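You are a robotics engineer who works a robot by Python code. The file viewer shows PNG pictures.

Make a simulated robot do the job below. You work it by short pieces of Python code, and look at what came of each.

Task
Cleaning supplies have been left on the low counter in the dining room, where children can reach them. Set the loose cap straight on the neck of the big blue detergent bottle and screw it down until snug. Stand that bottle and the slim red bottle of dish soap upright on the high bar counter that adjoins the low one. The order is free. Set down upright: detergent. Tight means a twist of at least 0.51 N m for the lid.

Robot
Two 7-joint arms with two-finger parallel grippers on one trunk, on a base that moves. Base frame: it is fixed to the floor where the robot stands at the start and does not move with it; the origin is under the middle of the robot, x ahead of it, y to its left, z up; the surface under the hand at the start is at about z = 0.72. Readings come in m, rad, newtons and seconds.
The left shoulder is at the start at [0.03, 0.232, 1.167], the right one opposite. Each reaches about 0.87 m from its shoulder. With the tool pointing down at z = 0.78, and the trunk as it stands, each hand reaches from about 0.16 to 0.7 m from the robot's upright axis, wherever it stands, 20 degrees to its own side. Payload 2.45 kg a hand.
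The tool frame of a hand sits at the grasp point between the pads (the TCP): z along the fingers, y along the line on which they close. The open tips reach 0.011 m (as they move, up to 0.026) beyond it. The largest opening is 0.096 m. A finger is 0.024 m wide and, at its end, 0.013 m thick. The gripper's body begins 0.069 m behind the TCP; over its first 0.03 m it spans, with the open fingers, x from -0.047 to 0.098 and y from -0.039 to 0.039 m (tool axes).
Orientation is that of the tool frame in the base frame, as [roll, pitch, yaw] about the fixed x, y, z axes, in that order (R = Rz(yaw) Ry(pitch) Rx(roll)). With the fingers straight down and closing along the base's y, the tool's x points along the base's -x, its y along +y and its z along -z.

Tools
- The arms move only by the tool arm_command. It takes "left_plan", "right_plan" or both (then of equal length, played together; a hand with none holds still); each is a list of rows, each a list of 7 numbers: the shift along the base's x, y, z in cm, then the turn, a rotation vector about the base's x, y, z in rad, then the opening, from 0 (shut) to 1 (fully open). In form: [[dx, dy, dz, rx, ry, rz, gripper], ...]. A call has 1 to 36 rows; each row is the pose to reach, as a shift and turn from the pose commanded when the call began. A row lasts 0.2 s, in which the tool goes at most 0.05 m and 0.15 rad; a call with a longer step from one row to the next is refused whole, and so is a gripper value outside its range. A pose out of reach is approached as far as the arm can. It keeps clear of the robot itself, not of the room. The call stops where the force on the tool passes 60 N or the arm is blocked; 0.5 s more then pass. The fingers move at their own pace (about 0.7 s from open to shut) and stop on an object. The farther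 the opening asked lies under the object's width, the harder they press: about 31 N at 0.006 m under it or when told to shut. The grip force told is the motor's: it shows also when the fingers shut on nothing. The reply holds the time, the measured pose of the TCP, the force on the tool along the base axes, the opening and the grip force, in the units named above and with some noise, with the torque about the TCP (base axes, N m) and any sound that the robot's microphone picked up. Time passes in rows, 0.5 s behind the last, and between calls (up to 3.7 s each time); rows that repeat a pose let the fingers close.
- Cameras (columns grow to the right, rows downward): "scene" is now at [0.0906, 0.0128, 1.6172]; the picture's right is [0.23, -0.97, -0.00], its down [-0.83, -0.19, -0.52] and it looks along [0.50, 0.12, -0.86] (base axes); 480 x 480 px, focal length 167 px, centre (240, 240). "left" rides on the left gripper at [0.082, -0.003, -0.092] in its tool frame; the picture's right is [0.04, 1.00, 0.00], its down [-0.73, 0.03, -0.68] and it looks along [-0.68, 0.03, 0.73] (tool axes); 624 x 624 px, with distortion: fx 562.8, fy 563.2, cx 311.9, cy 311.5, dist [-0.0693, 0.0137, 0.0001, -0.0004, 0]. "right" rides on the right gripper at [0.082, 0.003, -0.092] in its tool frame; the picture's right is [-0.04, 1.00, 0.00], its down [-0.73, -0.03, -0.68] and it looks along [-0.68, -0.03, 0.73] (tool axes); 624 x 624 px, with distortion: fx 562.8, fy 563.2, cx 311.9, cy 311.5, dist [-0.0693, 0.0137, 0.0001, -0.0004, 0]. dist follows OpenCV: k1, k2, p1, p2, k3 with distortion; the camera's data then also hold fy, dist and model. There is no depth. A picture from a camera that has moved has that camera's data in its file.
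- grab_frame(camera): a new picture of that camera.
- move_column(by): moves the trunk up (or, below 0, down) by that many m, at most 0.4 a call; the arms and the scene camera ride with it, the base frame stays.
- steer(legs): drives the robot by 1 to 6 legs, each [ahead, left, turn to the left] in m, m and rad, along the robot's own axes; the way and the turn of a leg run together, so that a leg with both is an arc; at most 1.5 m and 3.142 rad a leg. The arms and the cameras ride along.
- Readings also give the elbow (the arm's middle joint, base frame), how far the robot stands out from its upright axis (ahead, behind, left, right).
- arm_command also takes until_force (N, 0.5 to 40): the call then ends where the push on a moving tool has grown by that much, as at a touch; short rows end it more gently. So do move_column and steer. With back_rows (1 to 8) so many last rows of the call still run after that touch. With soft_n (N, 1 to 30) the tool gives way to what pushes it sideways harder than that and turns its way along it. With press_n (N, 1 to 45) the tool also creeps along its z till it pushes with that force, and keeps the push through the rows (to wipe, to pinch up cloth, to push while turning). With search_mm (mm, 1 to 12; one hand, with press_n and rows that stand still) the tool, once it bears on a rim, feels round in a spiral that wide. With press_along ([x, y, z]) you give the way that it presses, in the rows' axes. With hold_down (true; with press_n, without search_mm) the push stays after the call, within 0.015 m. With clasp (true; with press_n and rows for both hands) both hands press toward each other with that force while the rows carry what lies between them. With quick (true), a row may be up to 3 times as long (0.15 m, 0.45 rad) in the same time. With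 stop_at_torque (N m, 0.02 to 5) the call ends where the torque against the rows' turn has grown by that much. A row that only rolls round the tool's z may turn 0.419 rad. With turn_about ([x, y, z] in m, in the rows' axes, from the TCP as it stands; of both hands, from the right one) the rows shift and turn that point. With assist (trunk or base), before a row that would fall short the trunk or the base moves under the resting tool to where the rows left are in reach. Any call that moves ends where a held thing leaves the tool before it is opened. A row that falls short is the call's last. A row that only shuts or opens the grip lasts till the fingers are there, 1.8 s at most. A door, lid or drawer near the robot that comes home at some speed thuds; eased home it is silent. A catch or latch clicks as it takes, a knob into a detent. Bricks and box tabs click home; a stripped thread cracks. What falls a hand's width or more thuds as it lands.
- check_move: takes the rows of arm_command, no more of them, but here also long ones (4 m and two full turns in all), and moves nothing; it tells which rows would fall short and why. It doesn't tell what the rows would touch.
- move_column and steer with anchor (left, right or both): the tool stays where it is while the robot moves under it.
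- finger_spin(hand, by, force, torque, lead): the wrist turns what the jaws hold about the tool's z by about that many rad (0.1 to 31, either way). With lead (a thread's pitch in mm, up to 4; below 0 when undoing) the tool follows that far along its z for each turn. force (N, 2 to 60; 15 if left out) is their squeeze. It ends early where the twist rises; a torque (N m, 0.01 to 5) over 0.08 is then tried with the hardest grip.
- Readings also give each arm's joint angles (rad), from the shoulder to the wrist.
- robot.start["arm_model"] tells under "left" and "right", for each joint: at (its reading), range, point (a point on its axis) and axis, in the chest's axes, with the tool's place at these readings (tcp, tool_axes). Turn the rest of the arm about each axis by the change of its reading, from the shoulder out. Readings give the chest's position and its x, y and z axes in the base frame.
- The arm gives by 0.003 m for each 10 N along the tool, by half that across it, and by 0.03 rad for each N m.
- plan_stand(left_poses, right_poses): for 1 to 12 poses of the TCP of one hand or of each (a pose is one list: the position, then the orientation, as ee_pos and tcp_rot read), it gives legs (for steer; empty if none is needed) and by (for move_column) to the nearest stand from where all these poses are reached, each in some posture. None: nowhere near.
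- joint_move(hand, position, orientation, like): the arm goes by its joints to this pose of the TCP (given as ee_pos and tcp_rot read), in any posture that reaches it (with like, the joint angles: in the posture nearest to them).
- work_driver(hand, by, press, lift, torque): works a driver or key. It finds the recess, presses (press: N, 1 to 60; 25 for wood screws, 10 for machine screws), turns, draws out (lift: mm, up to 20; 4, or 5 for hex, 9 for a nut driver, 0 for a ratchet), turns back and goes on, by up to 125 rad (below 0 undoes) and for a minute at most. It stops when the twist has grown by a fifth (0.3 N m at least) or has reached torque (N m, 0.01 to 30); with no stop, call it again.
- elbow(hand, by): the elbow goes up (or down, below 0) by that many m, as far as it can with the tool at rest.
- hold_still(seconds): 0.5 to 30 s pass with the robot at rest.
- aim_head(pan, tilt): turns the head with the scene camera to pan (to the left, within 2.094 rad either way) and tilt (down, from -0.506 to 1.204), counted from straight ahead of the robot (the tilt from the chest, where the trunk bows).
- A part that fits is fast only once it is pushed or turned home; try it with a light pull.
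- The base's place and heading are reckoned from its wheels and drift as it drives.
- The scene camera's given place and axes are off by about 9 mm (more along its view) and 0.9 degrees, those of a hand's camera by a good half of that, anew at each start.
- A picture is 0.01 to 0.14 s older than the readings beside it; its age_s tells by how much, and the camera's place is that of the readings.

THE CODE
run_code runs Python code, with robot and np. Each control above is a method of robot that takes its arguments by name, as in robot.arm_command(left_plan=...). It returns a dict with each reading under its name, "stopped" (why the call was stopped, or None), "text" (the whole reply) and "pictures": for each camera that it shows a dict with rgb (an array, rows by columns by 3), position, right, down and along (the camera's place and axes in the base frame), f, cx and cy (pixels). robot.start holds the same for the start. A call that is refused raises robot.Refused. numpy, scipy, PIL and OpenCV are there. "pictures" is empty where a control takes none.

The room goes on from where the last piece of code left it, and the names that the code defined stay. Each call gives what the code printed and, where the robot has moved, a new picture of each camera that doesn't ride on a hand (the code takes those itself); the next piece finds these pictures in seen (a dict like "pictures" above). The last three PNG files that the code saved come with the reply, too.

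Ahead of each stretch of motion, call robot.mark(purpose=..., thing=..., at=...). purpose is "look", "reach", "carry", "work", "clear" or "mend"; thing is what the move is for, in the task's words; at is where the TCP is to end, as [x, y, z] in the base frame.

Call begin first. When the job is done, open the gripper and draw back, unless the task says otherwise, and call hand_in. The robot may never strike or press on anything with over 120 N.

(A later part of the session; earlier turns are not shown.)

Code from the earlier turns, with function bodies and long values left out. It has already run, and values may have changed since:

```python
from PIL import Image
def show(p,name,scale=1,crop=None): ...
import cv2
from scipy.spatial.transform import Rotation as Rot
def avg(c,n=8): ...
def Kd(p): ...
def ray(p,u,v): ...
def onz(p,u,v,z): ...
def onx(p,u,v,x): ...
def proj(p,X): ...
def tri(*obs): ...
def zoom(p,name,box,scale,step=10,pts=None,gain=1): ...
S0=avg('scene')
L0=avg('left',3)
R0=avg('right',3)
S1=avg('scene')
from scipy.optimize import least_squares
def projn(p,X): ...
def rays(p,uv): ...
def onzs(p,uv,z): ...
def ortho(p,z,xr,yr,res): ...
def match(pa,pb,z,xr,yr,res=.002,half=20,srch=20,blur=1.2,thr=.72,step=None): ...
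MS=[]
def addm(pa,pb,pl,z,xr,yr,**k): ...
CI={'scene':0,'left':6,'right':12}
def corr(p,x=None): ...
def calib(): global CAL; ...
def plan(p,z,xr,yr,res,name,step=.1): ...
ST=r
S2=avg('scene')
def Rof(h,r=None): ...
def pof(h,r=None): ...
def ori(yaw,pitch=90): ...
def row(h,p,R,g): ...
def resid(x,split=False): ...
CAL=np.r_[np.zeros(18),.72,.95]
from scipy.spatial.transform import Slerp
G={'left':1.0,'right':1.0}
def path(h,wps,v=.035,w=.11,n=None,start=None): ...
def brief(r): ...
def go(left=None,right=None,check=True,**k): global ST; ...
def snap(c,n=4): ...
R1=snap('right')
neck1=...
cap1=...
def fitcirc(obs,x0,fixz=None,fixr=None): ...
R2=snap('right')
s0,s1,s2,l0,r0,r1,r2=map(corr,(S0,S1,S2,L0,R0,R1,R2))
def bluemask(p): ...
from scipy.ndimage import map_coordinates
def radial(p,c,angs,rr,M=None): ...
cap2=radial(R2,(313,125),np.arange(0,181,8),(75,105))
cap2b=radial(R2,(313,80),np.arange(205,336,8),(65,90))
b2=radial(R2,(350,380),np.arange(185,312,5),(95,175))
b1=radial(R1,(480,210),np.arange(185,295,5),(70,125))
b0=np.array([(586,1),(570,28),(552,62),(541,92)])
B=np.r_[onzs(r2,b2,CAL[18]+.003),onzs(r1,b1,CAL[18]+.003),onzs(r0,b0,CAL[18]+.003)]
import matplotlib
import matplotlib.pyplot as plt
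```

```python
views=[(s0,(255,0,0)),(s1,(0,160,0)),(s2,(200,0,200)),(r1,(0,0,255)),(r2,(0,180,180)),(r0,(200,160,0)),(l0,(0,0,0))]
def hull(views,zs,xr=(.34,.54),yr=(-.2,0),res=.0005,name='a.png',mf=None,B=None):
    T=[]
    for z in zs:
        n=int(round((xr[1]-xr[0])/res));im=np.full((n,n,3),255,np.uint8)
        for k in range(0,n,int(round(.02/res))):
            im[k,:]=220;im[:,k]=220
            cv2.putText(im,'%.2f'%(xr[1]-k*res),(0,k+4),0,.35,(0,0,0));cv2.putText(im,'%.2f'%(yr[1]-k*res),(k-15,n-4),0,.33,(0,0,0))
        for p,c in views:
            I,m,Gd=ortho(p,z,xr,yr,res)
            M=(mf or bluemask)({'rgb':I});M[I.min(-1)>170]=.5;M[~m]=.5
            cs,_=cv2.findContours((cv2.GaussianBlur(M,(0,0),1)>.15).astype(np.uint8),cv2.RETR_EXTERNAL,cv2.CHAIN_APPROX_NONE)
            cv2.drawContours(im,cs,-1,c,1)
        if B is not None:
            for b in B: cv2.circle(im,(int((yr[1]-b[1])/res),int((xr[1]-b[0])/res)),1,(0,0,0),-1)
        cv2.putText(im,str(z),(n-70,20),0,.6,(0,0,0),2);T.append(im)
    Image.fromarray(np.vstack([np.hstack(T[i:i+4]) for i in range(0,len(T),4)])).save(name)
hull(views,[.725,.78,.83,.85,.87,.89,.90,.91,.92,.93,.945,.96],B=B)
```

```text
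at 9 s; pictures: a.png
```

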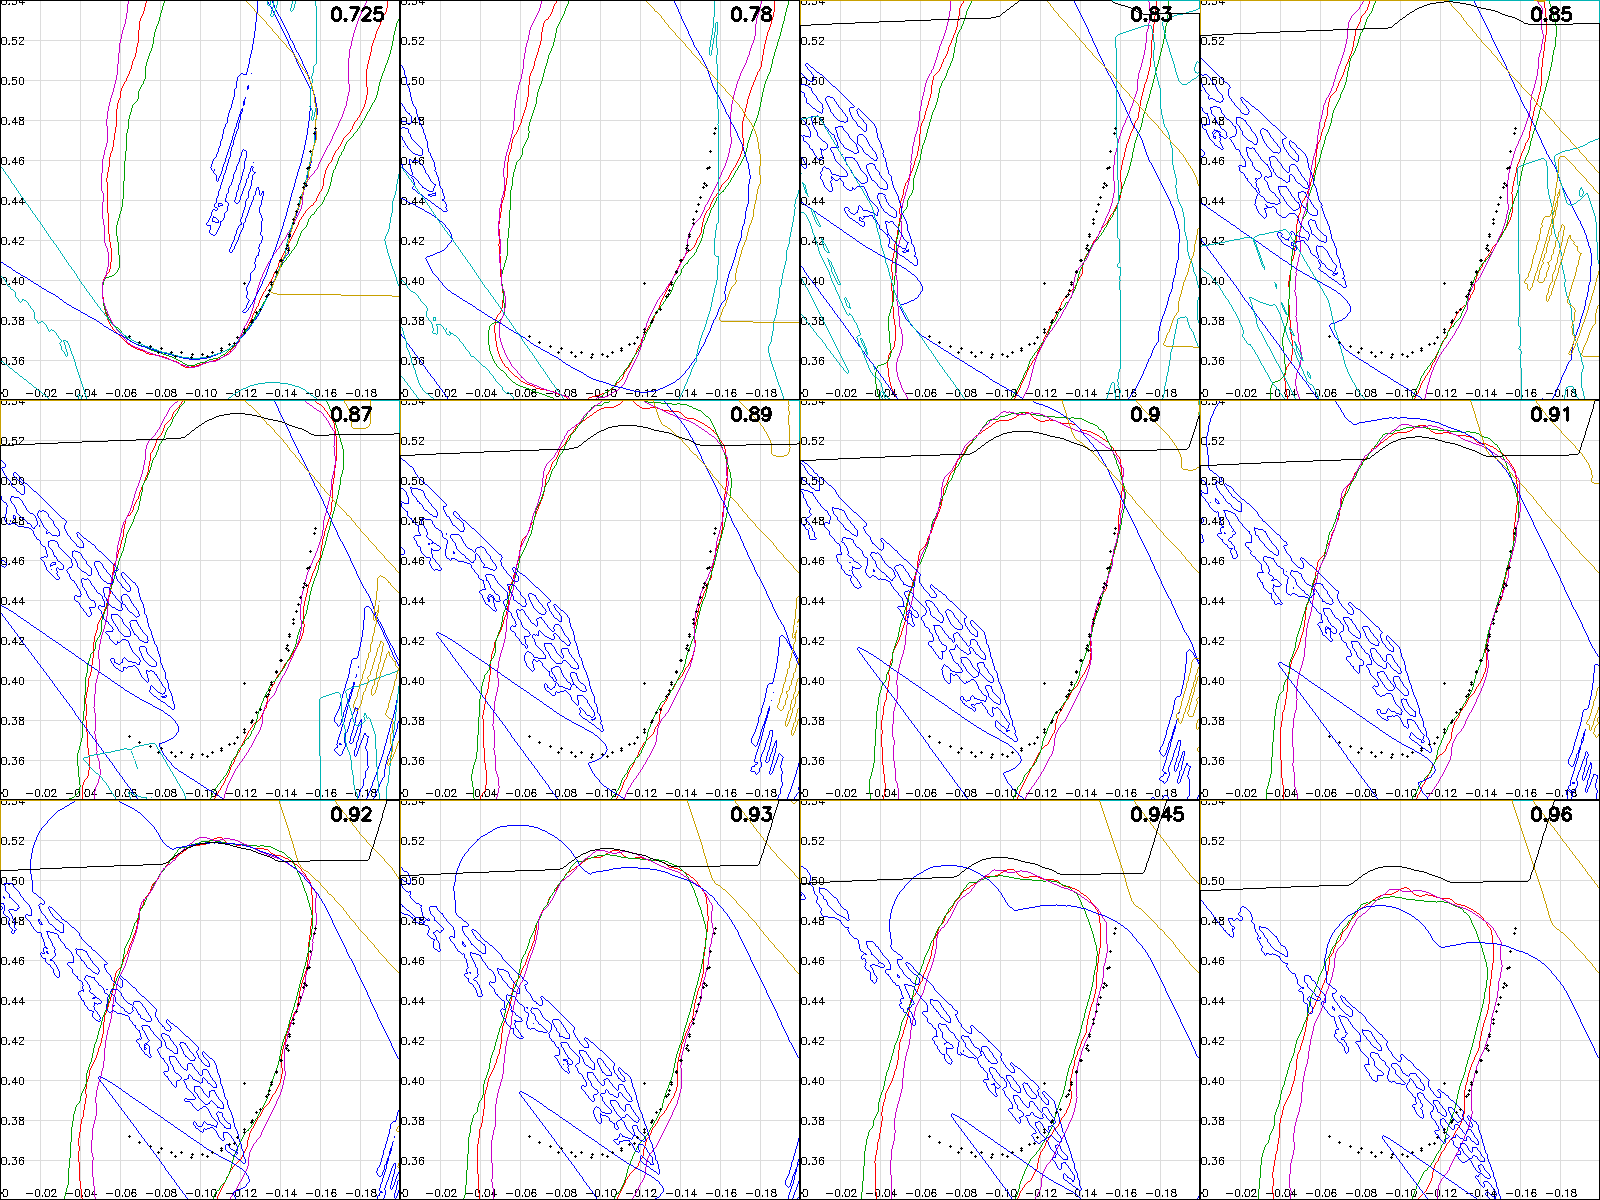

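```python
pl=path('right',[([.3002,-.1405,.752],ori(18),.85)],v=.025)
pl+=[pl[-1][:6]+[.45]]+[pl[-1][:6]+[.45]]
go(right=pl)
R3=snap('right');zoom(R3,'a.png',(0,0,624,624),1.6,40)
H=np.array([.386,-.088,.885])
for yaw in(-60,-75,-90):
  for roll in (0,180):
    R=ori(yaw,0)*Rot.from_euler('z',roll,degrees=True);d=R.apply([0,0,1])
    pl=path('left',[([.42,.10,1.05],Slerp([0,1],Rot.concatenate([Rof('left'),R]))(.5),.7),(H-d*.14,R,.45)])
    print(yaw,roll,len(pl),robot.check_move(left_plan=pl)['text'])
```

```text
stopped: None t 11.0
left [0.5094, -0.0133, 1.1508] [3.138, -0.001, 3.141] F [1.1, -0.1, 0.0] T [0.0, 0.01, 0.0] w 0.0961 0.2 
   q [1.88, 0.148, -1.368, 1.272, -1.391, 1.873, -1.963] el [0.3631, 0.2533, 1.2626]
right [0.2997, -0.1409, 0.7525] [-3.141, -0.003, -2.828] F [0.7, -0.2, 0.0] T [0.0, -0.02, -0.02] w 0.0567 31.1 
   q [1.384, 0.696, -2.049, 2.218, -2.129, 1.21, -1.784] el [0.2996, -0.4336, 1.0915]
>> left_mean force: [-0.2, 0.24, 0.0]
>> right_mean force: [-0.05, 0.25, -0.06]
>> right joints allow a turn about the tool's z of: [5.585, -1.396]
-60 0 18 left hand would fall short: row 10, 11, 12, 13, 14, 15, 16, 17, 18 (row 10: joint 4 at its end (1 is at the shoulder); short by 0.004 m and 0.017 rad; another posture of the arm reaches the last pose; with assist the robot looks for a place from which the rows are in reach)
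-60 180 24 every row is in reach
-75 0 20 every row is in reach
-75 180 22 every row is in reach
-90 0 21 left hand would fall short: row 14, 15 (row 14: joint 7 at its end (1 is at the shoulder); short by 0.008 m and 0.052 rad; another posture of the arm reaches the last pose; with assist the robot looks for a place from which the rows are in reach)
-90 180 21 every row is in reach
at 11 s; pictures: scene, a.png
```

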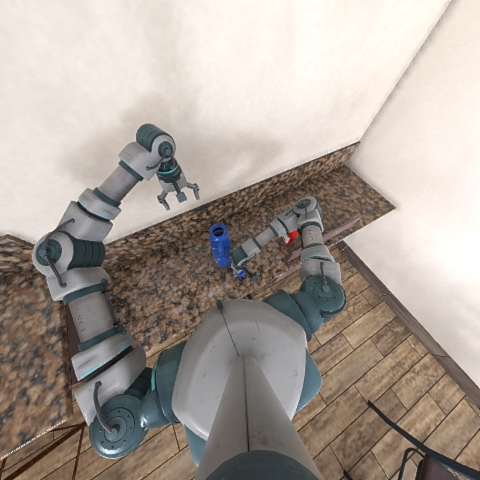

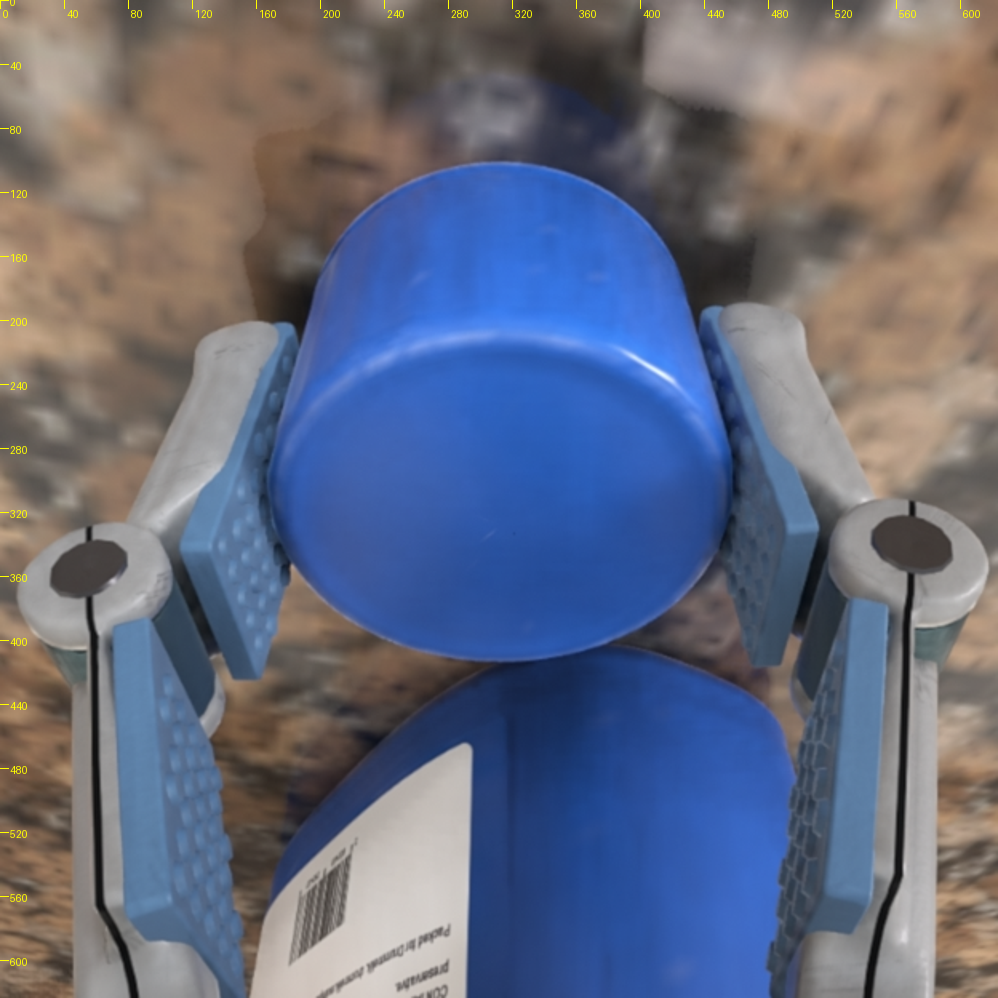

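```python
CAPOFF=pof('right')[2]-CAL[18]
def side(yaw,pitch=0): return ori(yaw,pitch)*Rot.from_euler('z',180,degrees=True)
R=side(-80);d=R.apply([0,0,1])
pl=path('left',[([.43,.07,1.08],Slerp([0,1],Rot.concatenate([Rof('left'),R]))(.5),1),(H-d*.14+[0,0,.08],R,1)],w=.125)
pr=path('right',[([.304,-.141,.88],ori(18),.45),([.33,-.139,1.0],ori(18),.45)],n=len(pl))
robot.mark(purpose="carry",thing="loose cap to the neck of the blue detergent bottle",at=[0.442,-0.103,0.995])
go(left=pl,right=pr)
R4=snap('right');zoom(R4,'a.png',(0,0,624,624),1.6,40)
L1=snap('left');zoom(L1,'b.png',(0,0,624,624),1.8,40,gain=1.2)
```

```text
stopped: stopped in row 19 (left hand): the arm was blocked (forearm on something outside); the commanded pose is now the measured one t 15.1
left [0.3751, 0.061, 0.9923] [-2.321, -1.403, -2.338] F [0.5, -0.2, 0.8] T [0.01, 0.0, -0.05] w 0.0961 0.1 
   q [0.77, 1.063, -1.068, 2.169, -0.682, 0.515, -1.511] el [0.1658, 0.5188, 1.0334]
right [0.3251, -0.1408, 0.9771] [-3.141, -0.003, -2.828] F [-0.5, -0.5, 0.1] T [0.0, 0.01, -0.01] w 0.0567 31.0 
   q [1.845, 0.785, -1.74, 2.37, -1.47, 1.452, -1.89] el [0.2885, -0.454, 1.2207]
>> left joints allow a turn about the tool's z of: [1.92, -5.934]
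>> right joints allow a turn about the tool's z of: [4.887, -1.047]
>> the left forearm leant on something, up to 38 N
>> stops so far: 1
>> stopped in row 19 (left hand): the arm was blocked (forearm on something outside); the commanded pose is now the measured one
at 15 s; pictures: scene, a.png, b.png
```

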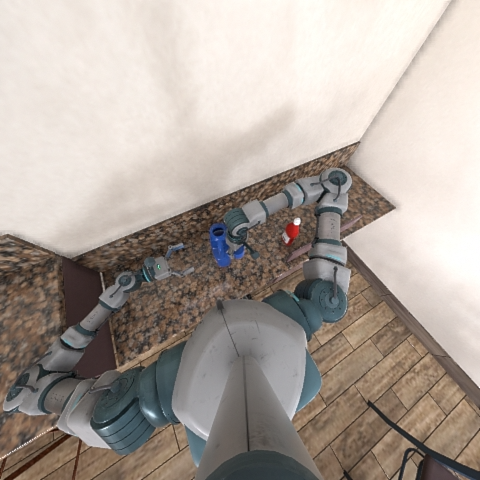

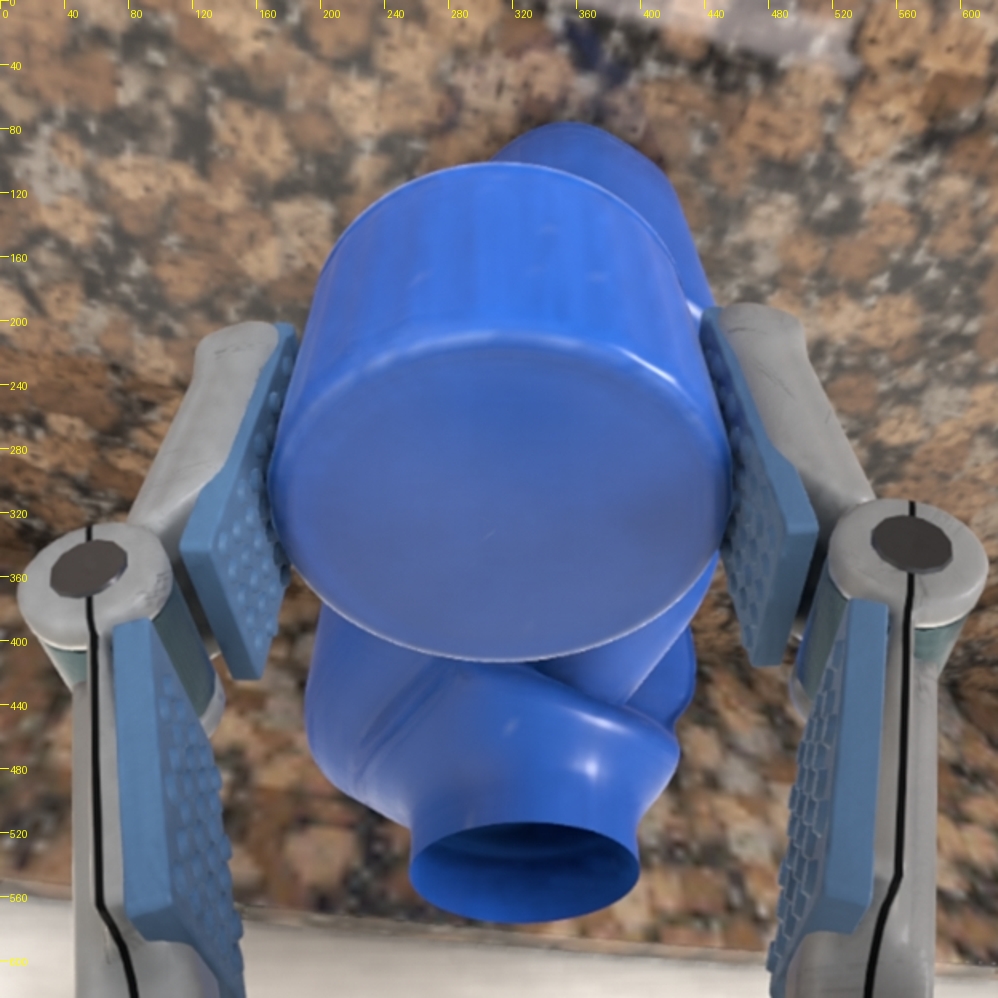

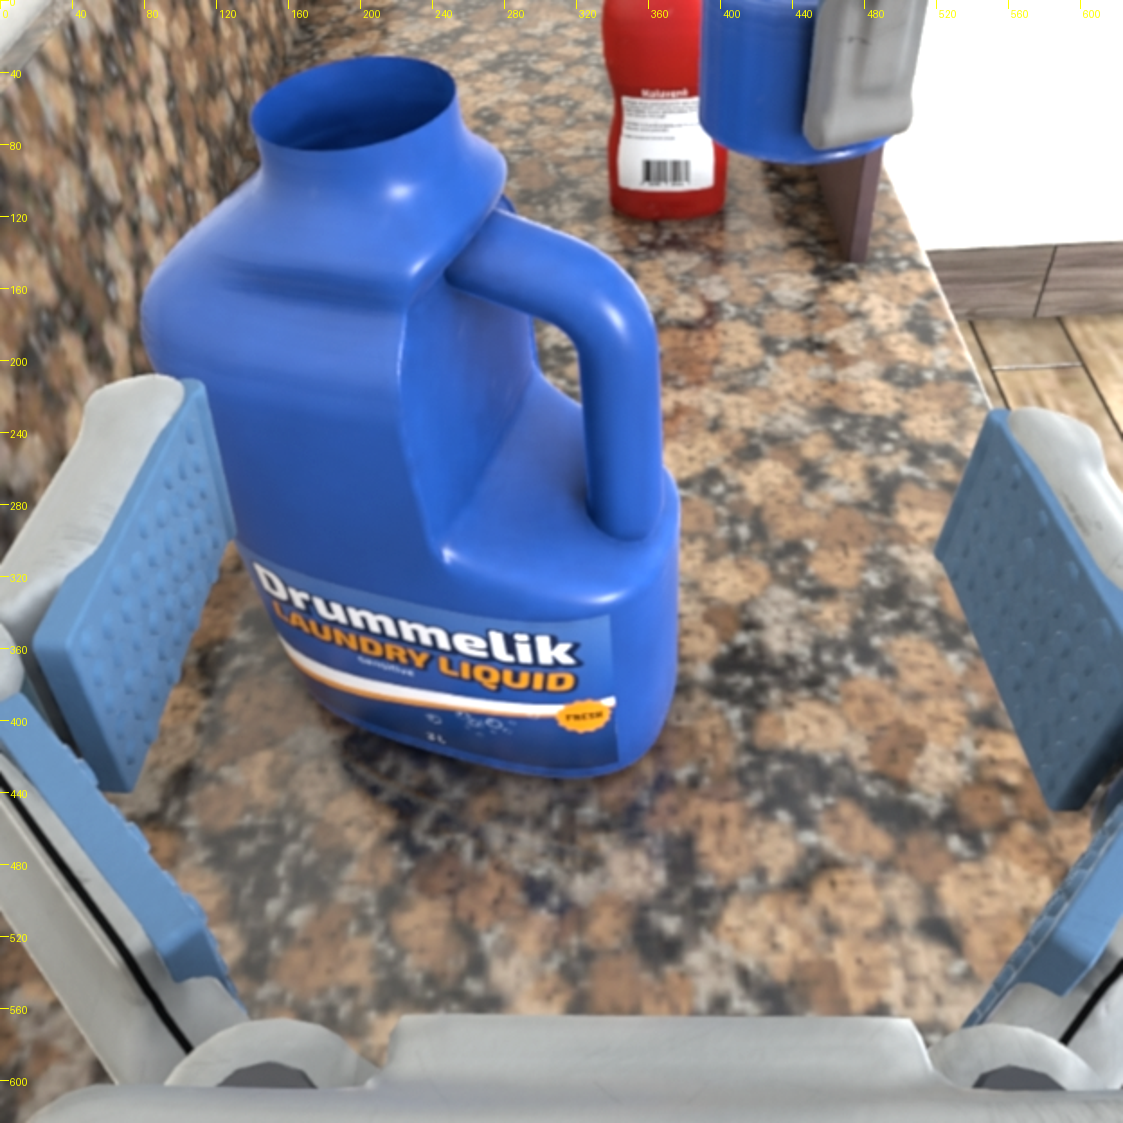

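```python
AM=robot.start['arm_model']
def chest(r=None):
    r=r or ST;return np.array(r['chest position']),np.array(r['chest axes']).T
def fk(h,q,ch=None):
    m=AM[h];cp,cR=ch or chest();R=np.eye(3);t=np.zeros(3);pts=[];axs=[]
    for i in range(7):
        p=np.array(m['point'][i]);a=np.array(m['axis'][i]);a=a/np.linalg.norm(a)
        pts.append(cR@(R@p+t)+cp);axs.append(cR@R@a)
        Ri=Rot.from_rotvec(a*(q[i]-m['at'][i])).as_matrix()
        t=R@(p-Ri@p)+t;R=R@Ri
    return cR@(R@np.array(m['tcp'])+t)+cp,cR@R@np.array(m['tool_axes']).T,np.array(pts),np.array(axs)
for h in('left','right'):
    p,R,pts,_=fk(h,ST[h+'_joint angles']);print(p-pof(h),(Rot.from_matrix(R)*Rof(h).inv()).as_rotvec(),'\n',pts)
def ik(h,p,R,q0,ez=None,ch=None,wq=.003):
    lo,hi=np.array(AM[h]['range']).T;q0=np.clip(q0,lo+1e-3,hi-1e-3)
    def f(q):
        a,b,pts,_=fk(h,q,ch)
        return np.r_[a-p,.3*(Rot.from_matrix(b)*R.inv()).as_rotvec(),wq*(q-q0),0 if ez is None else .1*(pts[3][2]-ez)]
    s=least_squares(f,q0,bounds=(lo,hi));return s.x,fk(h,s.x,ch)[2],float(np.linalg.norm(s.fun[:6]))
print(chest())
q=np.array(ST['left_joint angles'])
for nm,p,R in[('now',pof('left'),Rof('left')),('pre',H-d*.06,side(-80)),('grip',H,side(-80)),('grip90',H,side(-90))]:
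    for ez in(.85,.95,1.05,1.12,1.2):
        a,pts,e=ik('left',p,R,q,ez);print(nm,a.round(2),pts[3].round(3),pts[5].round(3),round(e,4))
addm(L1,R2,'low',.72,(.2,.5),(-.3,.1),res=.001,half=18,srch=15,blur=1.5,thr=.8,step=12)
addm(R4,L1,'low',.72,(.2,.64),(-.35,.1),res=.001,half=15,srch=15,blur=1.5,thr=.8,step=12)
addm(S1,L1,'low',.72,(.15,.66),(-.35,.25),half=14,srch=12,step=10)
addm(R1,R4,'low',.72,(.25,.66),(-.45,.15),res=.001,half=18,srch=15,blur=1.5,thr=.8,step=12)
calib()
s0,s1,s2,l0,r0,r1,r2,r3,r4,l1=map(corr,(S0,S1,S2,L0,R0,R1,R2,R3,R4,L1))
zoom(L1,'a.png',(120,10,400,330),4,20,gain=1.4);zoom(R4,'b.png',(240,480,420,590),6,10,gain=1.5)
```

```text
[-0.0032  0.0019  0.0028] [-0.0023 -0.0043 -0.0003] 
 [[0.0303 0.163  1.1674]
 [0.0303 0.2339 1.1672]
 [0.0633 0.3238 1.1295]
 [0.1667 0.5206 1.0335]
 [0.244  0.4497 1.0194]
 [0.3594 0.2679 1.0181]
 [0.3628 0.2133 1.012 ]]
[-0.0035  0.0029  0.0033] [-0.0008 -0.006   0.0005] 
 [[ 0.0304 -0.1599  1.1679]
 [ 0.0304 -0.2308  1.168 ]
 [ 0.1015 -0.3036  1.1843]
 [ 0.289  -0.4521  1.2221]
 [ 0.3198 -0.3513  1.213 ]
 [ 0.3209 -0.1375  1.187 ]
 [ 0.321  -0.1376  1.132 ]]
(array([ 0.0148, -0.0014,  1.1674]), array([[ 0.9986, -0.0001,  0.0535],
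       [ 0.0001,  1.    , -0.001 ],
       [-0.0535,  0.001 ,  0.9986]]))
now [ 0.2   0.46 -0.2   2.16 -1.41  1.19 -1.01] [0.107 0.381 0.865] [0.363 0.266 1.016] 0.0001
now [ 0.42  0.87 -0.61  2.16 -1.08  0.74 -1.19] [0.139 0.484 0.957] [0.363 0.266 1.016] 0.0001
now [ 0.87  1.07 -1.19  2.16 -0.58  0.48 -1.6 ] [0.176 0.522 1.047] [0.363 0.266 1.016] 0.0
now [ 1.28  1.1  -1.67  2.16 -0.09  0.42 -2.04] [0.201 0.526 1.102] [0.363 0.266 1.016] 0.0002
now [ 1.74  1.01 -2.22  2.16  0.56  0.48 -2.62] [0.234 0.512 1.172] [0.363 0.266 1.016] 0.0003
pre [ 0.19  0.5  -0.66  1.94 -1.29  0.66 -1.32] [0.099 0.381 0.863] [0.34  0.175 0.885] 0.0001
pre [ 0.6   0.74 -1.22  1.94 -0.46  0.31 -1.93] [0.182 0.445 0.941] [0.34  0.175 0.885] 0.0001
pre [ 1.05  0.77 -1.78  1.94  0.78  0.37 -3.  ] [0.251 0.451 1.016] [0.34  0.175 0.885] 0.0005
pre [ 1.06  0.77 -1.79  1.94  0.78  0.38 -3.  ] [0.253 0.451 1.019] [0.341 0.176 0.886] 0.0019
pre [ 1.08  0.77 -1.81  1.94  0.79  0.39 -3.  ] [0.256 0.45  1.022] [0.343 0.176 0.886] 0.0035
grip [ 0.33  0.42 -0.83  1.86 -1.35  0.53 -1.26] [0.138 0.352 0.862] [0.35  0.116 0.885] 0.0001
grip [ 0.7   0.6  -1.33  1.86 -0.39  0.2  -1.98] [0.219 0.402 0.933] [0.35  0.116 0.885] 0.0002
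grip [ 0.97  0.61 -1.66  1.86  0.76  0.26 -3.  ] [0.266 0.406 0.984] [0.351 0.116 0.885] 0.0012
grip [ 0.98  0.61 -1.67  1.86  0.77  0.27 -3.  ] [0.268 0.406 0.986] [0.353 0.117 0.886] 0.0026
grip [ 1.    0.61 -1.68  1.86  0.78  0.28 -3.  ] [0.27  0.406 0.99 ] [0.354 0.117 0.886] 0.0041
grip90 [ 0.37  0.37 -0.78  1.76 -1.24  0.78 -1.35] [0.155 0.337 0.863] [0.386 0.119 0.885] 0.0001
grip90 [ 0.77  0.57 -1.34  1.76 -0.47  0.44 -1.86] [0.238 0.394 0.943] [0.386 0.119 0.885] 0.0001
grip90 [ 1.16  0.56 -1.84  1.76  0.54  0.45 -2.68] [0.3   0.392 1.023] [0.386 0.119 0.885] 0.0003
grip90 [ 1.38  0.47 -2.15  1.76  1.    0.62 -3.  ] [0.335 0.368 1.077] [0.387 0.119 0.885] 0.0008
grip90 [ 1.4   0.46 -2.18  1.75  1.02  0.63 -3.  ] [0.337 0.365 1.082] [0.389 0.119 0.886] 0.0027
left right low 49
right left low 69
scene left low 87
right right low 174
[[-0.001   0.0118  0.0025 -0.0018  0.0093 -0.0055]
 [-0.0038  0.0131  0.0008 -0.0089  0.0047  0.0015]
 [-0.0027 -0.0042  0.0057 -0.0025 -0.0047  0.012 ]] [0.7139 0.958 ]
sd [0.0002 0.0002 0.0002 0.0002 0.0002 0.0002 0.0015 0.001  0.0005 0.0005
 0.0008 0.0004 0.0003 0.0004 0.0004 0.0002 0.0002 0.0003 0.0004 0.0014]
[0.21, 0.24, 1.09, 0.39, 0.33, 0.31, 0.26, 0.11, 0.21, 0.75, 0.28, 0.35, 0.43, 0.26, 1.12, 0.31, 1.08, 0.92, 0.65, 0.87]
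at 15 s; pictures: a.png, b.png
```

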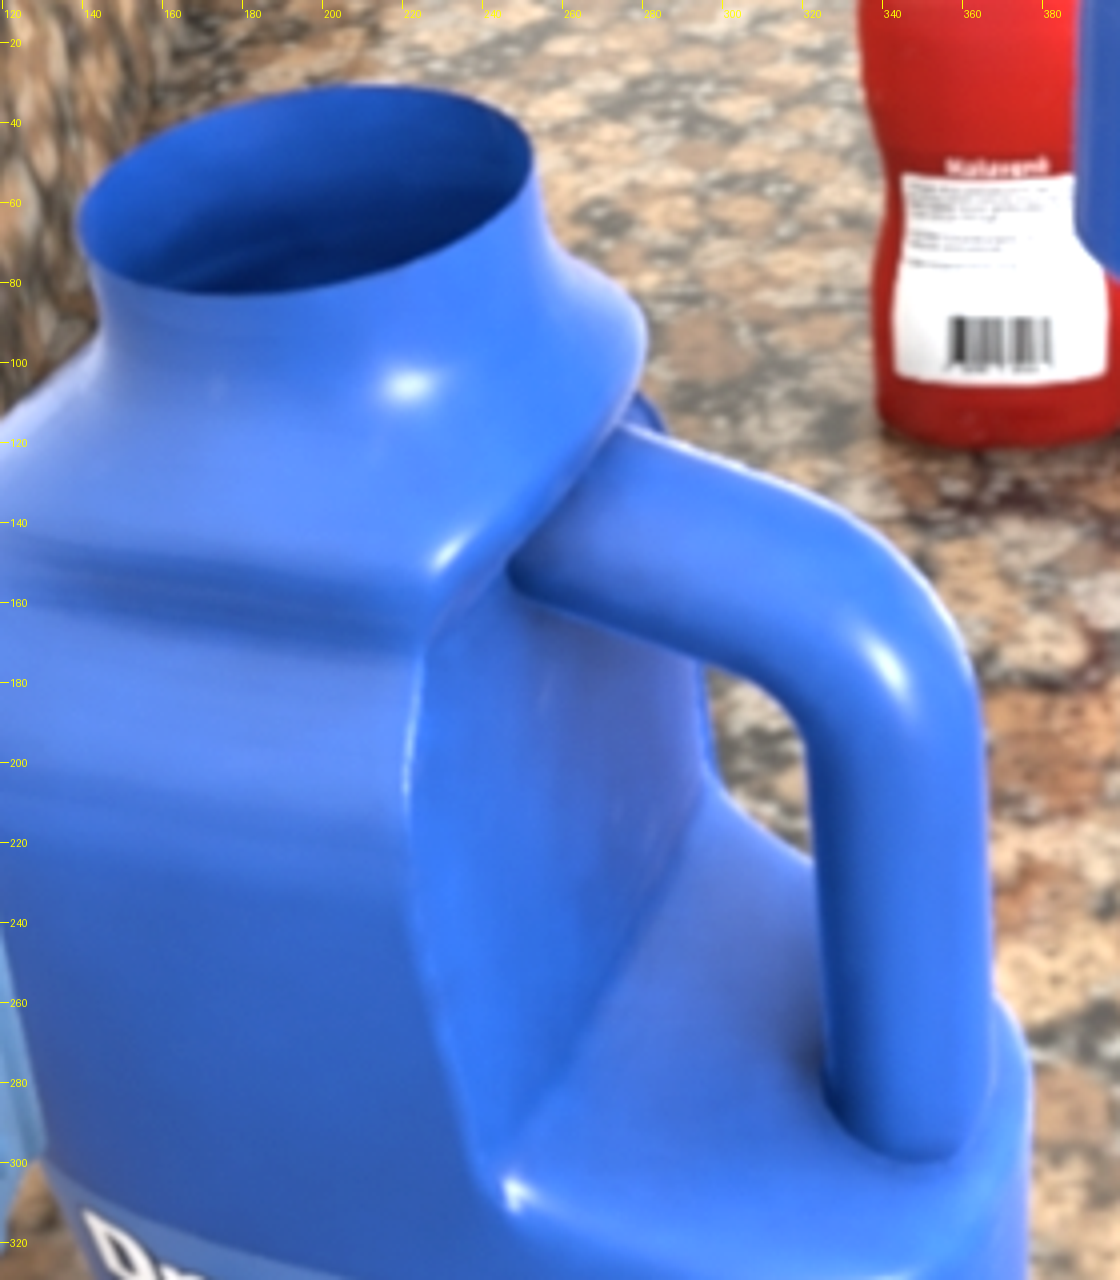

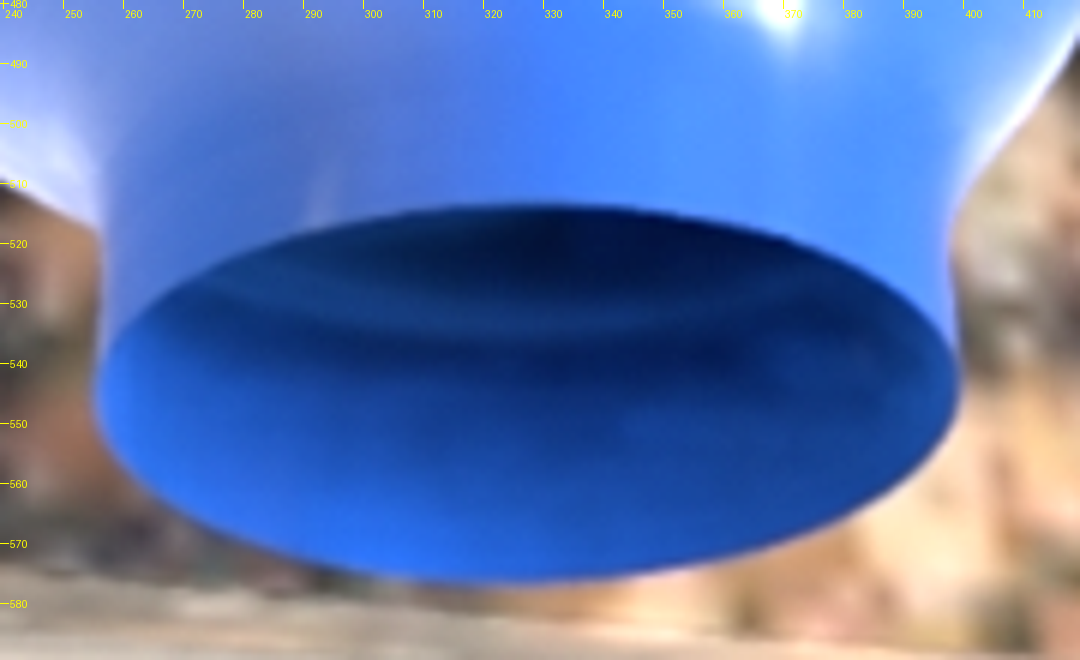

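```python
neck4=[(255.5,545),(258,554),(265,562),(275,567.8),(290,573),(305,575.7),(323,576.7),(340,575.8),(355,573.5),(370,569.7),(385,563),(395,554.5),(399.5,543.5),(396,535.5),(385,526.5),(370,519.5),(350,514.8),(330,513.3),(310,514.3),(290,518.3),(275,524),(262,533)]
neckL=[(138.5,64),(142,74),(152,80),(175,83.3),(200,81.3),(220,76),(240,66),(250,56.5),(252.7,48),(247,38.5),(232,32.3),(210,30.3),(185,33),(165,39.3),(150,48),(141,57)]
addm(R3,R2,'low',.72,(.22,.5),(-.3,.05),res=.0007,half=18,srch=15,blur=2,thr=.8,step=12)
PTS=[[(R1,458.5,118.5),(R2,293.5,292.5),(R3,294.5,464)],[(R1,477,159),(R2,289,418)],[(R1,378.5,268),(R0,565.5,138)],[(R1,493.3,17.7),(R2,308,141.3)]]
NECK=[(R1,neck1),(R4,neck4),(L1,neckL)]
VIEWS=[S0,S1,S2,L0,R0,R1,R2,R3,R4,L1]
def corr(p,x=None):
    x=CAL if x is None else x
    v=x[CI[p['cam']]:CI[p['cam']]+6]
    for i,w in enumerate(VIEWS):
        if w is p and len(x)>=30+6*i: v=v+x[24+6*i:30+6*i]
    R=np.stack([p['right'],p['down'],p['along']],1)
    q=dict(p);q['position']=np.array(p['position'])+R@v[3:]
    R2_=R@Rot.from_rotvec(v[:3]).as_matrix();q['right'],q['down'],q['along']=R2_.T
    return q
def resid(x,split=False):
    zs={'low':x[18],'bar':x[19]};out=[];C={id(p):corr(p,x) for p in VIEWS}
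    for pa,pb,pl,m in MS:
        b=onzs(C[id(pb)],m[:,2:],zs[pl]);e=projn(C[id(pa)],b)-m[:,:2]
        out.append((e/((.15 if pa['cam']=='scene' else .4)*max(1,np.sqrt(len(m)/25)))).ravel())
    for ob in PTS: out.append(np.array(tri(*[(C[id(p)],u,v) for p,u,v in ob])[1])/.0004)
    for p,uv in NECK:
        X=onzs(C[id(p)],uv,x[22]);dv=X[:,:2]-x[20:22];X[:,:2]=x[20:22]+dv/np.linalg.norm(dv,axis=1,keepdims=True)*x[23]
        out.append((projn(C[id(p)],X)-uv).ravel()/1.)
    if split:return out
    s=np.r_[[.009]*3,.005,.005,.008]
    out+= [x[:18]/np.r_[s,s*.55,s*.55],[(x[18]-.72)/.005],x[24:]/np.tile([.002]*3+[.0008]*3,len(VIEWS))]
    return np.concatenate(out)
def calib():
    global CAL
    CAL=np.r_[CAL,np.zeros(24+6*len(VIEWS)-len(CAL))]
    s=least_squares(resid,CAL,loss='soft_l1',f_scale=3,x_scale=.01,max_nfev=40);CAL=s.x
    print(CAL[:18].reshape(3,6),CAL[18:24]);print('sd',np.sqrt(np.diag(np.linalg.inv(s.jac.T@s.jac)))[:24])
    print(CAL[24:].reshape(-1,6));print([round(float(np.median(abs(o))),2) for o in resid(CAL,True)])
CAL=np.r_[CAL[:20],.441,-.103,.975,.026];calib()
s0,s1,s2,l0,r0,r1,r2,r3,r4,l1=map(corr,VIEWS)
# handle as vertical cylinder
ed=[(l1,321.5,205),(l1,323.5,240),(l1,325.3,275),(l1,365.7,205),(l1,367,240),(l1,367.5,256),(r2,386,570),(r2,388.5,620),(r2,467,560),(r2,476,620)]
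def f(x):
    o=[]
    for p,u,v in ed:
        c,r=ray(p,u,v);n=np.array([-r[1],r[0]]);n/=np.linalg.norm(n);o.append(abs(n@(x[:2]-c[:2]))-x[2])
    return o
s=least_squares(f,[.386,-.088,.012]);print('handle',s.x,s.fun);HC=s.x
ax=CAL[20:22]-HC[:2];print('dist,yaw',np.linalg.norm(ax),np.degrees(np.arctan2(ax[1],ax[0])));ax/=np.linalg.norm(ax);nrm=np.array([-ax[1],ax[0],0])
def onpl(p,u,v,off=0):
    o,r=ray(p,u,v);X=o+r*((np.r_[HC[:2],0]-o)@nrm+off)/(r@nrm);return np.array([(X[:2]-HC[:2])@ax,X[2]])
print('base',onpl(l1,347,283),'inner corner',onpl(l1,320,192),'under bar',onpl(l1,280,168),'top',onpl(l1,277,115),'overhang',onpl(l1,281,95),'cut',onpl(l1,221,210,.043),onpl(l1,225,255,.043),onpl(l1,242,303,.043))
print('bar edge',onz(s1,236,242.5,CAL[19]),onz(s1,280,238,CAL[19]),onz(s1,335,231.5,CAL[19]),onz(s0,106,308,CAL[19]))
print('cap top',fitcirc([(R1,cap1[4:]),(R2,cap2)],[.3,-.14,.755,.028]))
```

```text
right right low 17
[[ 0.0001  0.0108  0.0005 -0.0032  0.0094 -0.0087]
 [-0.0053  0.0086 -0.0012 -0.0042  0.003  -0.0032]
 [ 0.0007 -0.0041  0.002   0.0016 -0.001   0.007 ]] [ 0.7202  0.9667  0.4408 -0.1018  0.9731  0.026 ]
sd [0.0014 0.0016 0.0019 0.0007 0.0013 0.0016 0.002  0.0017 0.002  0.0012
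 0.001  0.0015 0.0012 0.0016 0.0016 0.0011 0.0011 0.0013 0.0017 0.0023
 0.0011 0.001  0.0014 0.0001]
[[-0.0005 -0.0011 -0.0001  0.0009 -0.0001 -0.0003]
 [ 0.0016  0.0004 -0.0001 -0.0004  0.0004  0.0008]
 [-0.0011  0.0012  0.0003 -0.0005 -0.0001 -0.0006]
 [-0.0028  0.0011  0.001  -0.0001  0.0002 -0.0001]
 [-0.0017  0.0008 -0.0006 -0.0006 -0.     -0.0003]
 [-0.0009 -0.      0.0006  0.0001  0.0005  0.0012]
 [ 0.0005 -0.0009 -0.0006 -0.0008  0.0004  0.    ]
 [ 0.001  -0.0009  0.0015  0.0009 -0.0005 -0.0011]
 [ 0.0011  0.0004 -0.0006  0.0004 -0.0006  0.0004]
 [ 0.0018  0.0001 -0.0012 -0.0002  0.     -0.    ]]
[0.17, 0.2, 0.4, 0.38, 0.4, 0.13, 0.21, 0.11, 0.11, 0.52, 0.06, 0.13, 0.33, 0.21, 0.76, 0.28, 0.41, 0.34, 0.27, 0.09, 1.02, 0.8, 0.64, 0.68, 0.32, 0.15, 0.17, 0.13]
handle [ 0.3762 -0.0817  0.0118] [-0.0005 -0.0001  0.0004 -0.0006  0.      0.0003 -0.0001  0.0004  0.0005
 -0.0001]
dist,yaw 0.06764838124887274 -17.26432545925711
base [-0.0001  0.8422] inner corner [0.0124 0.9062] under bar [0.0331 0.9174] top [0.0309 0.9473] overhang [0.0276 0.9578] cut [0.0444 0.9222] [0.0487 0.8926] [0.0459 0.8571]
bar edge [0.0651 0.523  0.9667] [0.2824 0.5231 0.9667] [0.57   0.5286 0.9667] [0.07   0.509  0.9667]
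cap top (array([ 0.2977, -0.1381,  0.7587,  0.0284]), 0.5012856416047446)
at 15 s; pictures: none, as the robot has not moved
```

```python
def sim(h,rows,ch=None,q=None,start=None):
    q=np.array(ST[h+'_joint angles']) if q is None else q;p0,R0_=start or (pof(h),Rof(h));o=[]
    for r in rows:
        q,pts,e=ik(h,p0+np.array(r[:3])/100,Rot.from_rotvec(r[3:6])*R0_,q,ch=ch);o.append((q,pts,e))
    return o
def circle(pts):
    s,e,w=pts[1],pts[3],pts[5];a=(w-s)/np.linalg.norm(w-s)
    return np.array([s+Rot.from_rotvec(a*t).apply(e-s) for t in np.linspace(-np.pi,np.pi,73)])
def barclear(E): return np.hypot(np.maximum(0,.515-E[...,1]),np.maximum(0,E[...,2]-.967))
wl=[([.372,-.015,.94],side(-90,8),.5),([.375,-.045,.886],side(-90,8),.44)]
pl=path('left',wl+[([.376,-.079,.882],side(-90,8),.44)],v=.025)
for dz in(0,.08,.12):
    cp,cR=chest();print(dz)
    for q,pts,e in sim('left',pl,ch=(cp+[0,0,dz],cR)): print(q.round(2),pts[3].round(3),round(float(barclear(pts[3])),3),round(float(barclear(circle(pts)).min()),3))
```

```text
0
[ 0.8   1.02 -1.11  2.15 -0.72  0.5  -1.47] [0.177 0.513 1.028] 0.061 0.026
[ 0.83  0.97 -1.17  2.13 -0.76  0.47 -1.43] [0.191 0.501 1.021] 0.056 0.031
[ 0.85  0.91 -1.23  2.1  -0.8   0.44 -1.39] [0.205 0.487 1.012] 0.053 0.042
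[ 0.86  0.85 -1.27  2.06 -0.82  0.43 -1.37] [0.216 0.473 1.003] 0.055 0.05
[ 0.84  0.8  -1.29  2.01 -0.83  0.43 -1.39] [0.22 0.46 0.99] 0.06 0.06
[ 0.79  0.75 -1.28  1.95 -0.83  0.44 -1.45] [0.219 0.446 0.972] 0.069 0.069
[ 0.77  0.7  -1.29  1.9  -0.84  0.44 -1.47] [0.221 0.433 0.961] 0.082 0.079
[ 0.79  0.65 -1.33  1.87 -0.86  0.4  -1.45] [0.231 0.418 0.957] 0.097 0.094
[ 0.8   0.62 -1.35  1.86 -0.88  0.38 -1.44] [0.238 0.409 0.956] 0.106 0.103
0.08
[ 0.62  0.94 -1.08  2.   -0.69  0.56 -1.7 ] [0.162 0.495 1.066] 0.101 0.066
[ 0.64  0.89 -1.13  1.98 -0.72  0.54 -1.66] [0.174 0.483 1.058] 0.096 0.071
[ 0.66  0.83 -1.18  1.94 -0.75  0.52 -1.63] [0.185 0.468 1.048] 0.093 0.078
[ 0.67  0.78 -1.22  1.89 -0.76  0.52 -1.62] [0.194 0.453 1.038] 0.094 0.086
[ 0.66  0.72 -1.23  1.83 -0.77  0.52 -1.64] [0.197 0.438 1.025] 0.096 0.094
[ 0.62  0.66 -1.22  1.74 -0.77  0.55 -1.7 ] [0.194 0.422 1.01 ] 0.102 0.102
[ 0.61  0.61 -1.23  1.68 -0.77  0.55 -1.73] [0.196 0.407 1.   ] 0.113 0.113
[ 0.62  0.56 -1.25  1.66 -0.79  0.53 -1.72] [0.203 0.392 0.995] 0.126 0.125
[ 0.63  0.53 -1.26  1.64 -0.8   0.51 -1.71] [0.208 0.383 0.992] 0.134 0.133
0.12
[ 0.54  0.89 -1.07  1.91 -0.67  0.61 -1.81] [0.155 0.484 1.086] 0.123 0.092
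[ 0.57  0.84 -1.12  1.88 -0.7   0.58 -1.77] [0.165 0.471 1.077] 0.119 0.096
[ 0.59  0.78 -1.16  1.84 -0.73  0.57 -1.75] [0.175 0.456 1.067] 0.116 0.103
[ 0.6   0.73 -1.19  1.78 -0.74  0.57 -1.73] [0.183 0.44  1.058] 0.118 0.11
[ 0.59  0.67 -1.2   1.71 -0.74  0.58 -1.75] [0.186 0.424 1.046] 0.12 0.118
[ 0.55  0.61 -1.2   1.62 -0.74  0.61 -1.82] [0.184 0.406 1.031] 0.127 0.127
[ 0.54  0.55 -1.2   1.55 -0.74  0.62 -1.84] [0.186 0.39  1.022] 0.137 0.137
[ 0.55  0.51 -1.21  1.53 -0.76  0.6  -1.84] [0.191 0.375 1.017] 0.149 0.148
[ 0.56  0.48 -1.23  1.51 -0.76  0.58 -1.83] [0.195 0.366 1.015] 0.157 0.156
at 15 s; pictures: none, as the robot has not moved
```

```python
robot.mark(purpose="mend",thing="left elbow off the high bar counter",at=list(pof('left')))
ST=robot.move_column(by=.15,anchor='both');brief(ST);print(chest(),ST['trunk travel left (down, up)'],ST['stands out'])
G['left']=1;G['right']=.45
R5=snap('right');L2=snap('left')
def ring(c,r,z,n=48): t=np.linspace(0,2*np.pi,n,endpoint=False);return np.c_[c[0]+r*np.cos(t),c[1]+r*np.sin(t),np.full(n,z)]
N=ring(CAL[20:22],CAL[23],CAL[22])
zoom(R5,'a.png',(200,420,460,620),4,20,pts=projn(corr(R5),N))
zoom(L2,'b.png',(60,0,520,460),2.4,20,pts=projn(corr(L2),np.r_[N,ring(HC,HC[2],.882,20)]))
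```

```text
stopped: None t 17.9
left [0.3745, 0.0607, 0.9913] [-2.316, -1.403, -2.347] F [-0.9, -0.4, 0.0] T [0.02, -0.01, 0.0] w 0.0961 0.1 
   q [0.459, 0.873, -1.051, 1.817, -0.628, 0.67, -1.92] el [0.14, 0.4764, 1.1064]
right [0.3236, -0.1383, 0.9762] [3.14, -0.003, -2.824] F [0.1, -0.3, 0.0] T [0.01, -0.01, -0.03] w 0.0567 30.4 
   q [1.529, 0.717, -1.983, 2.246, -1.888, 1.253, -1.869] el [0.2974, -0.4385, 1.2943]
>> the left forearm leant on something, up to 13 N
>> stops so far: 1
(array([ 0.0041, -0.    ,  1.3183]), array([[ 1.    ,  0.    ,  0.0061],
       [ 0.    ,  1.    ,  0.0003],
       [-0.0061, -0.0003,  1.    ]])) [-0.485, 0.081] [0.442, 0.276, 0.558, 0.511]
at 18 s; pictures: scene, a.png, b.png
```

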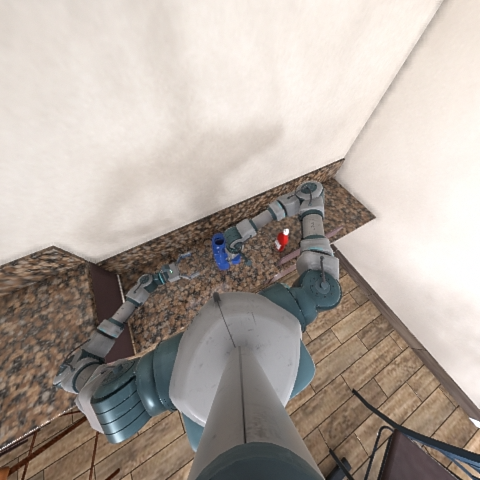

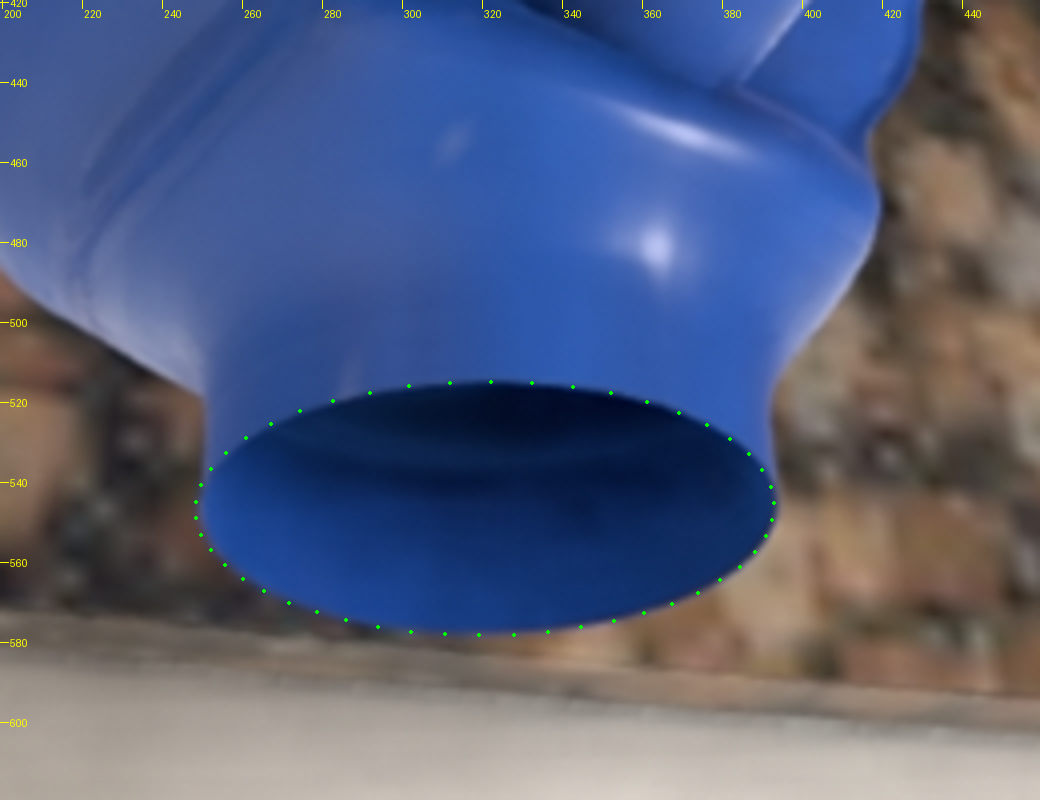

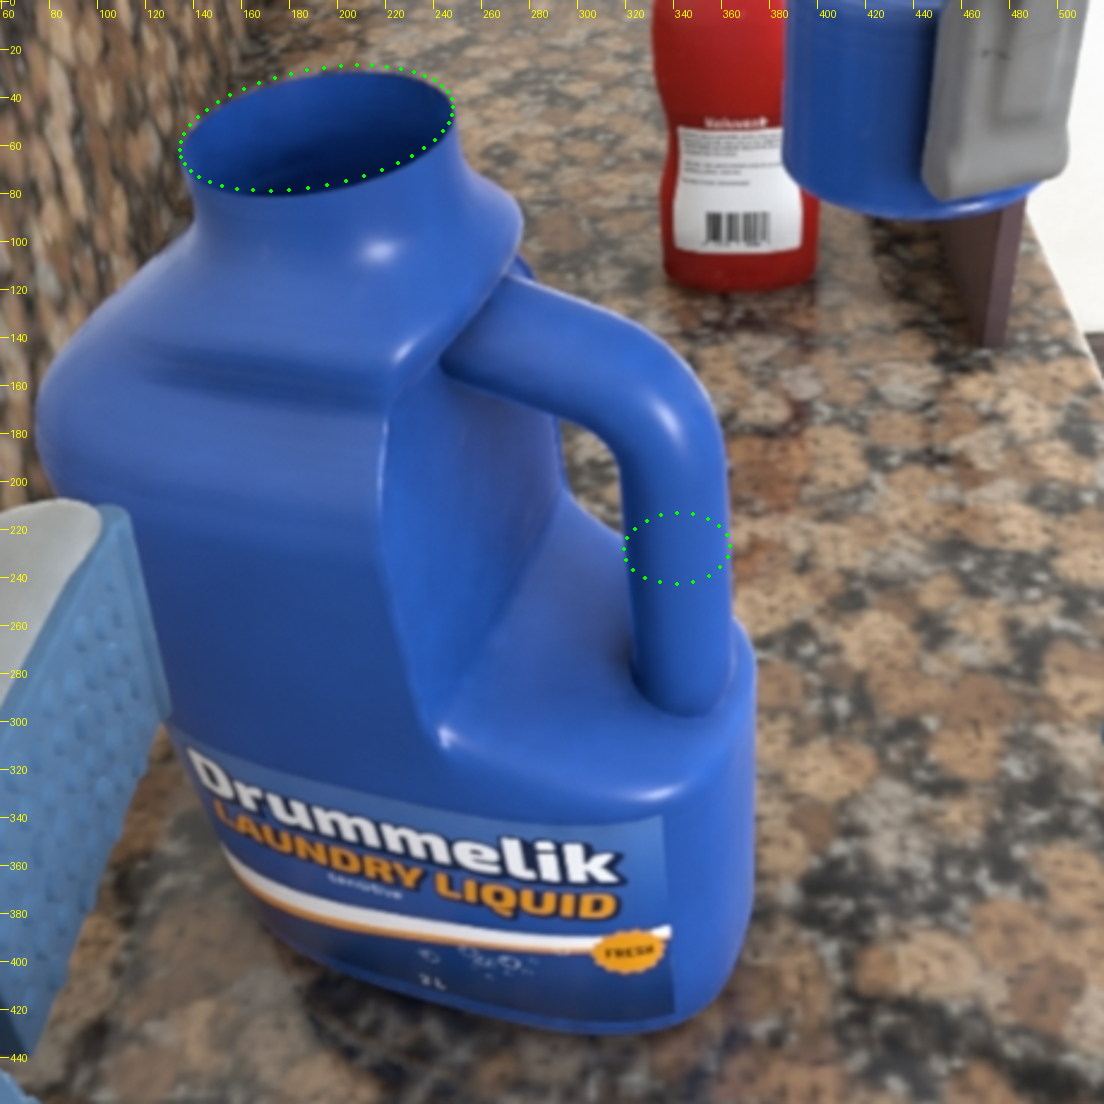

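```python
robot.mark(purpose="reach",thing="handle of the blue detergent bottle",at=[.376,-.080,.882])
go(left=path('left',[([.372,-.012,.935],side(-90,8),.52),([.376,-.040,.888],side(-90,8),.44)],v=.028))
L3=snap('left')
zoom(L3,'a.png',(0,0,624,624),1.7,40,pts=projn(corr(L3),np.r_[ring(HC,HC[2],.882,20),ring(HC,HC[2],.842,20)]),gain=1.2)
```

```text
stopped: None t 20.6
left [0.375, -0.0404, 0.89] [-3.132, -1.434, -1.582] F [-0.5, 0.8, -0.1] T [0.0, 0.02, 0.01] w 0.0411 0.2 
   q [0.471, 0.518, -1.164, 1.447, -0.717, 0.696, -1.923] el [0.172, 0.3783, 1.0439]
right [0.3226, -0.1393, 0.9768] [-3.141, -0.002, -2.827] F [0.8, -0.8, -1.0] T [0.01, 0.01, -0.01] w 0.0567 31.1 
   q [1.531, 0.719, -1.983, 2.248, -1.887, 1.255, -1.869] el [0.2973, -0.4377, 1.2921]
>> left joints allow a turn about the tool's z of: [1.222, -6.109]
>> stops so far: 1
at 21 s; pictures: scene, a.png
```

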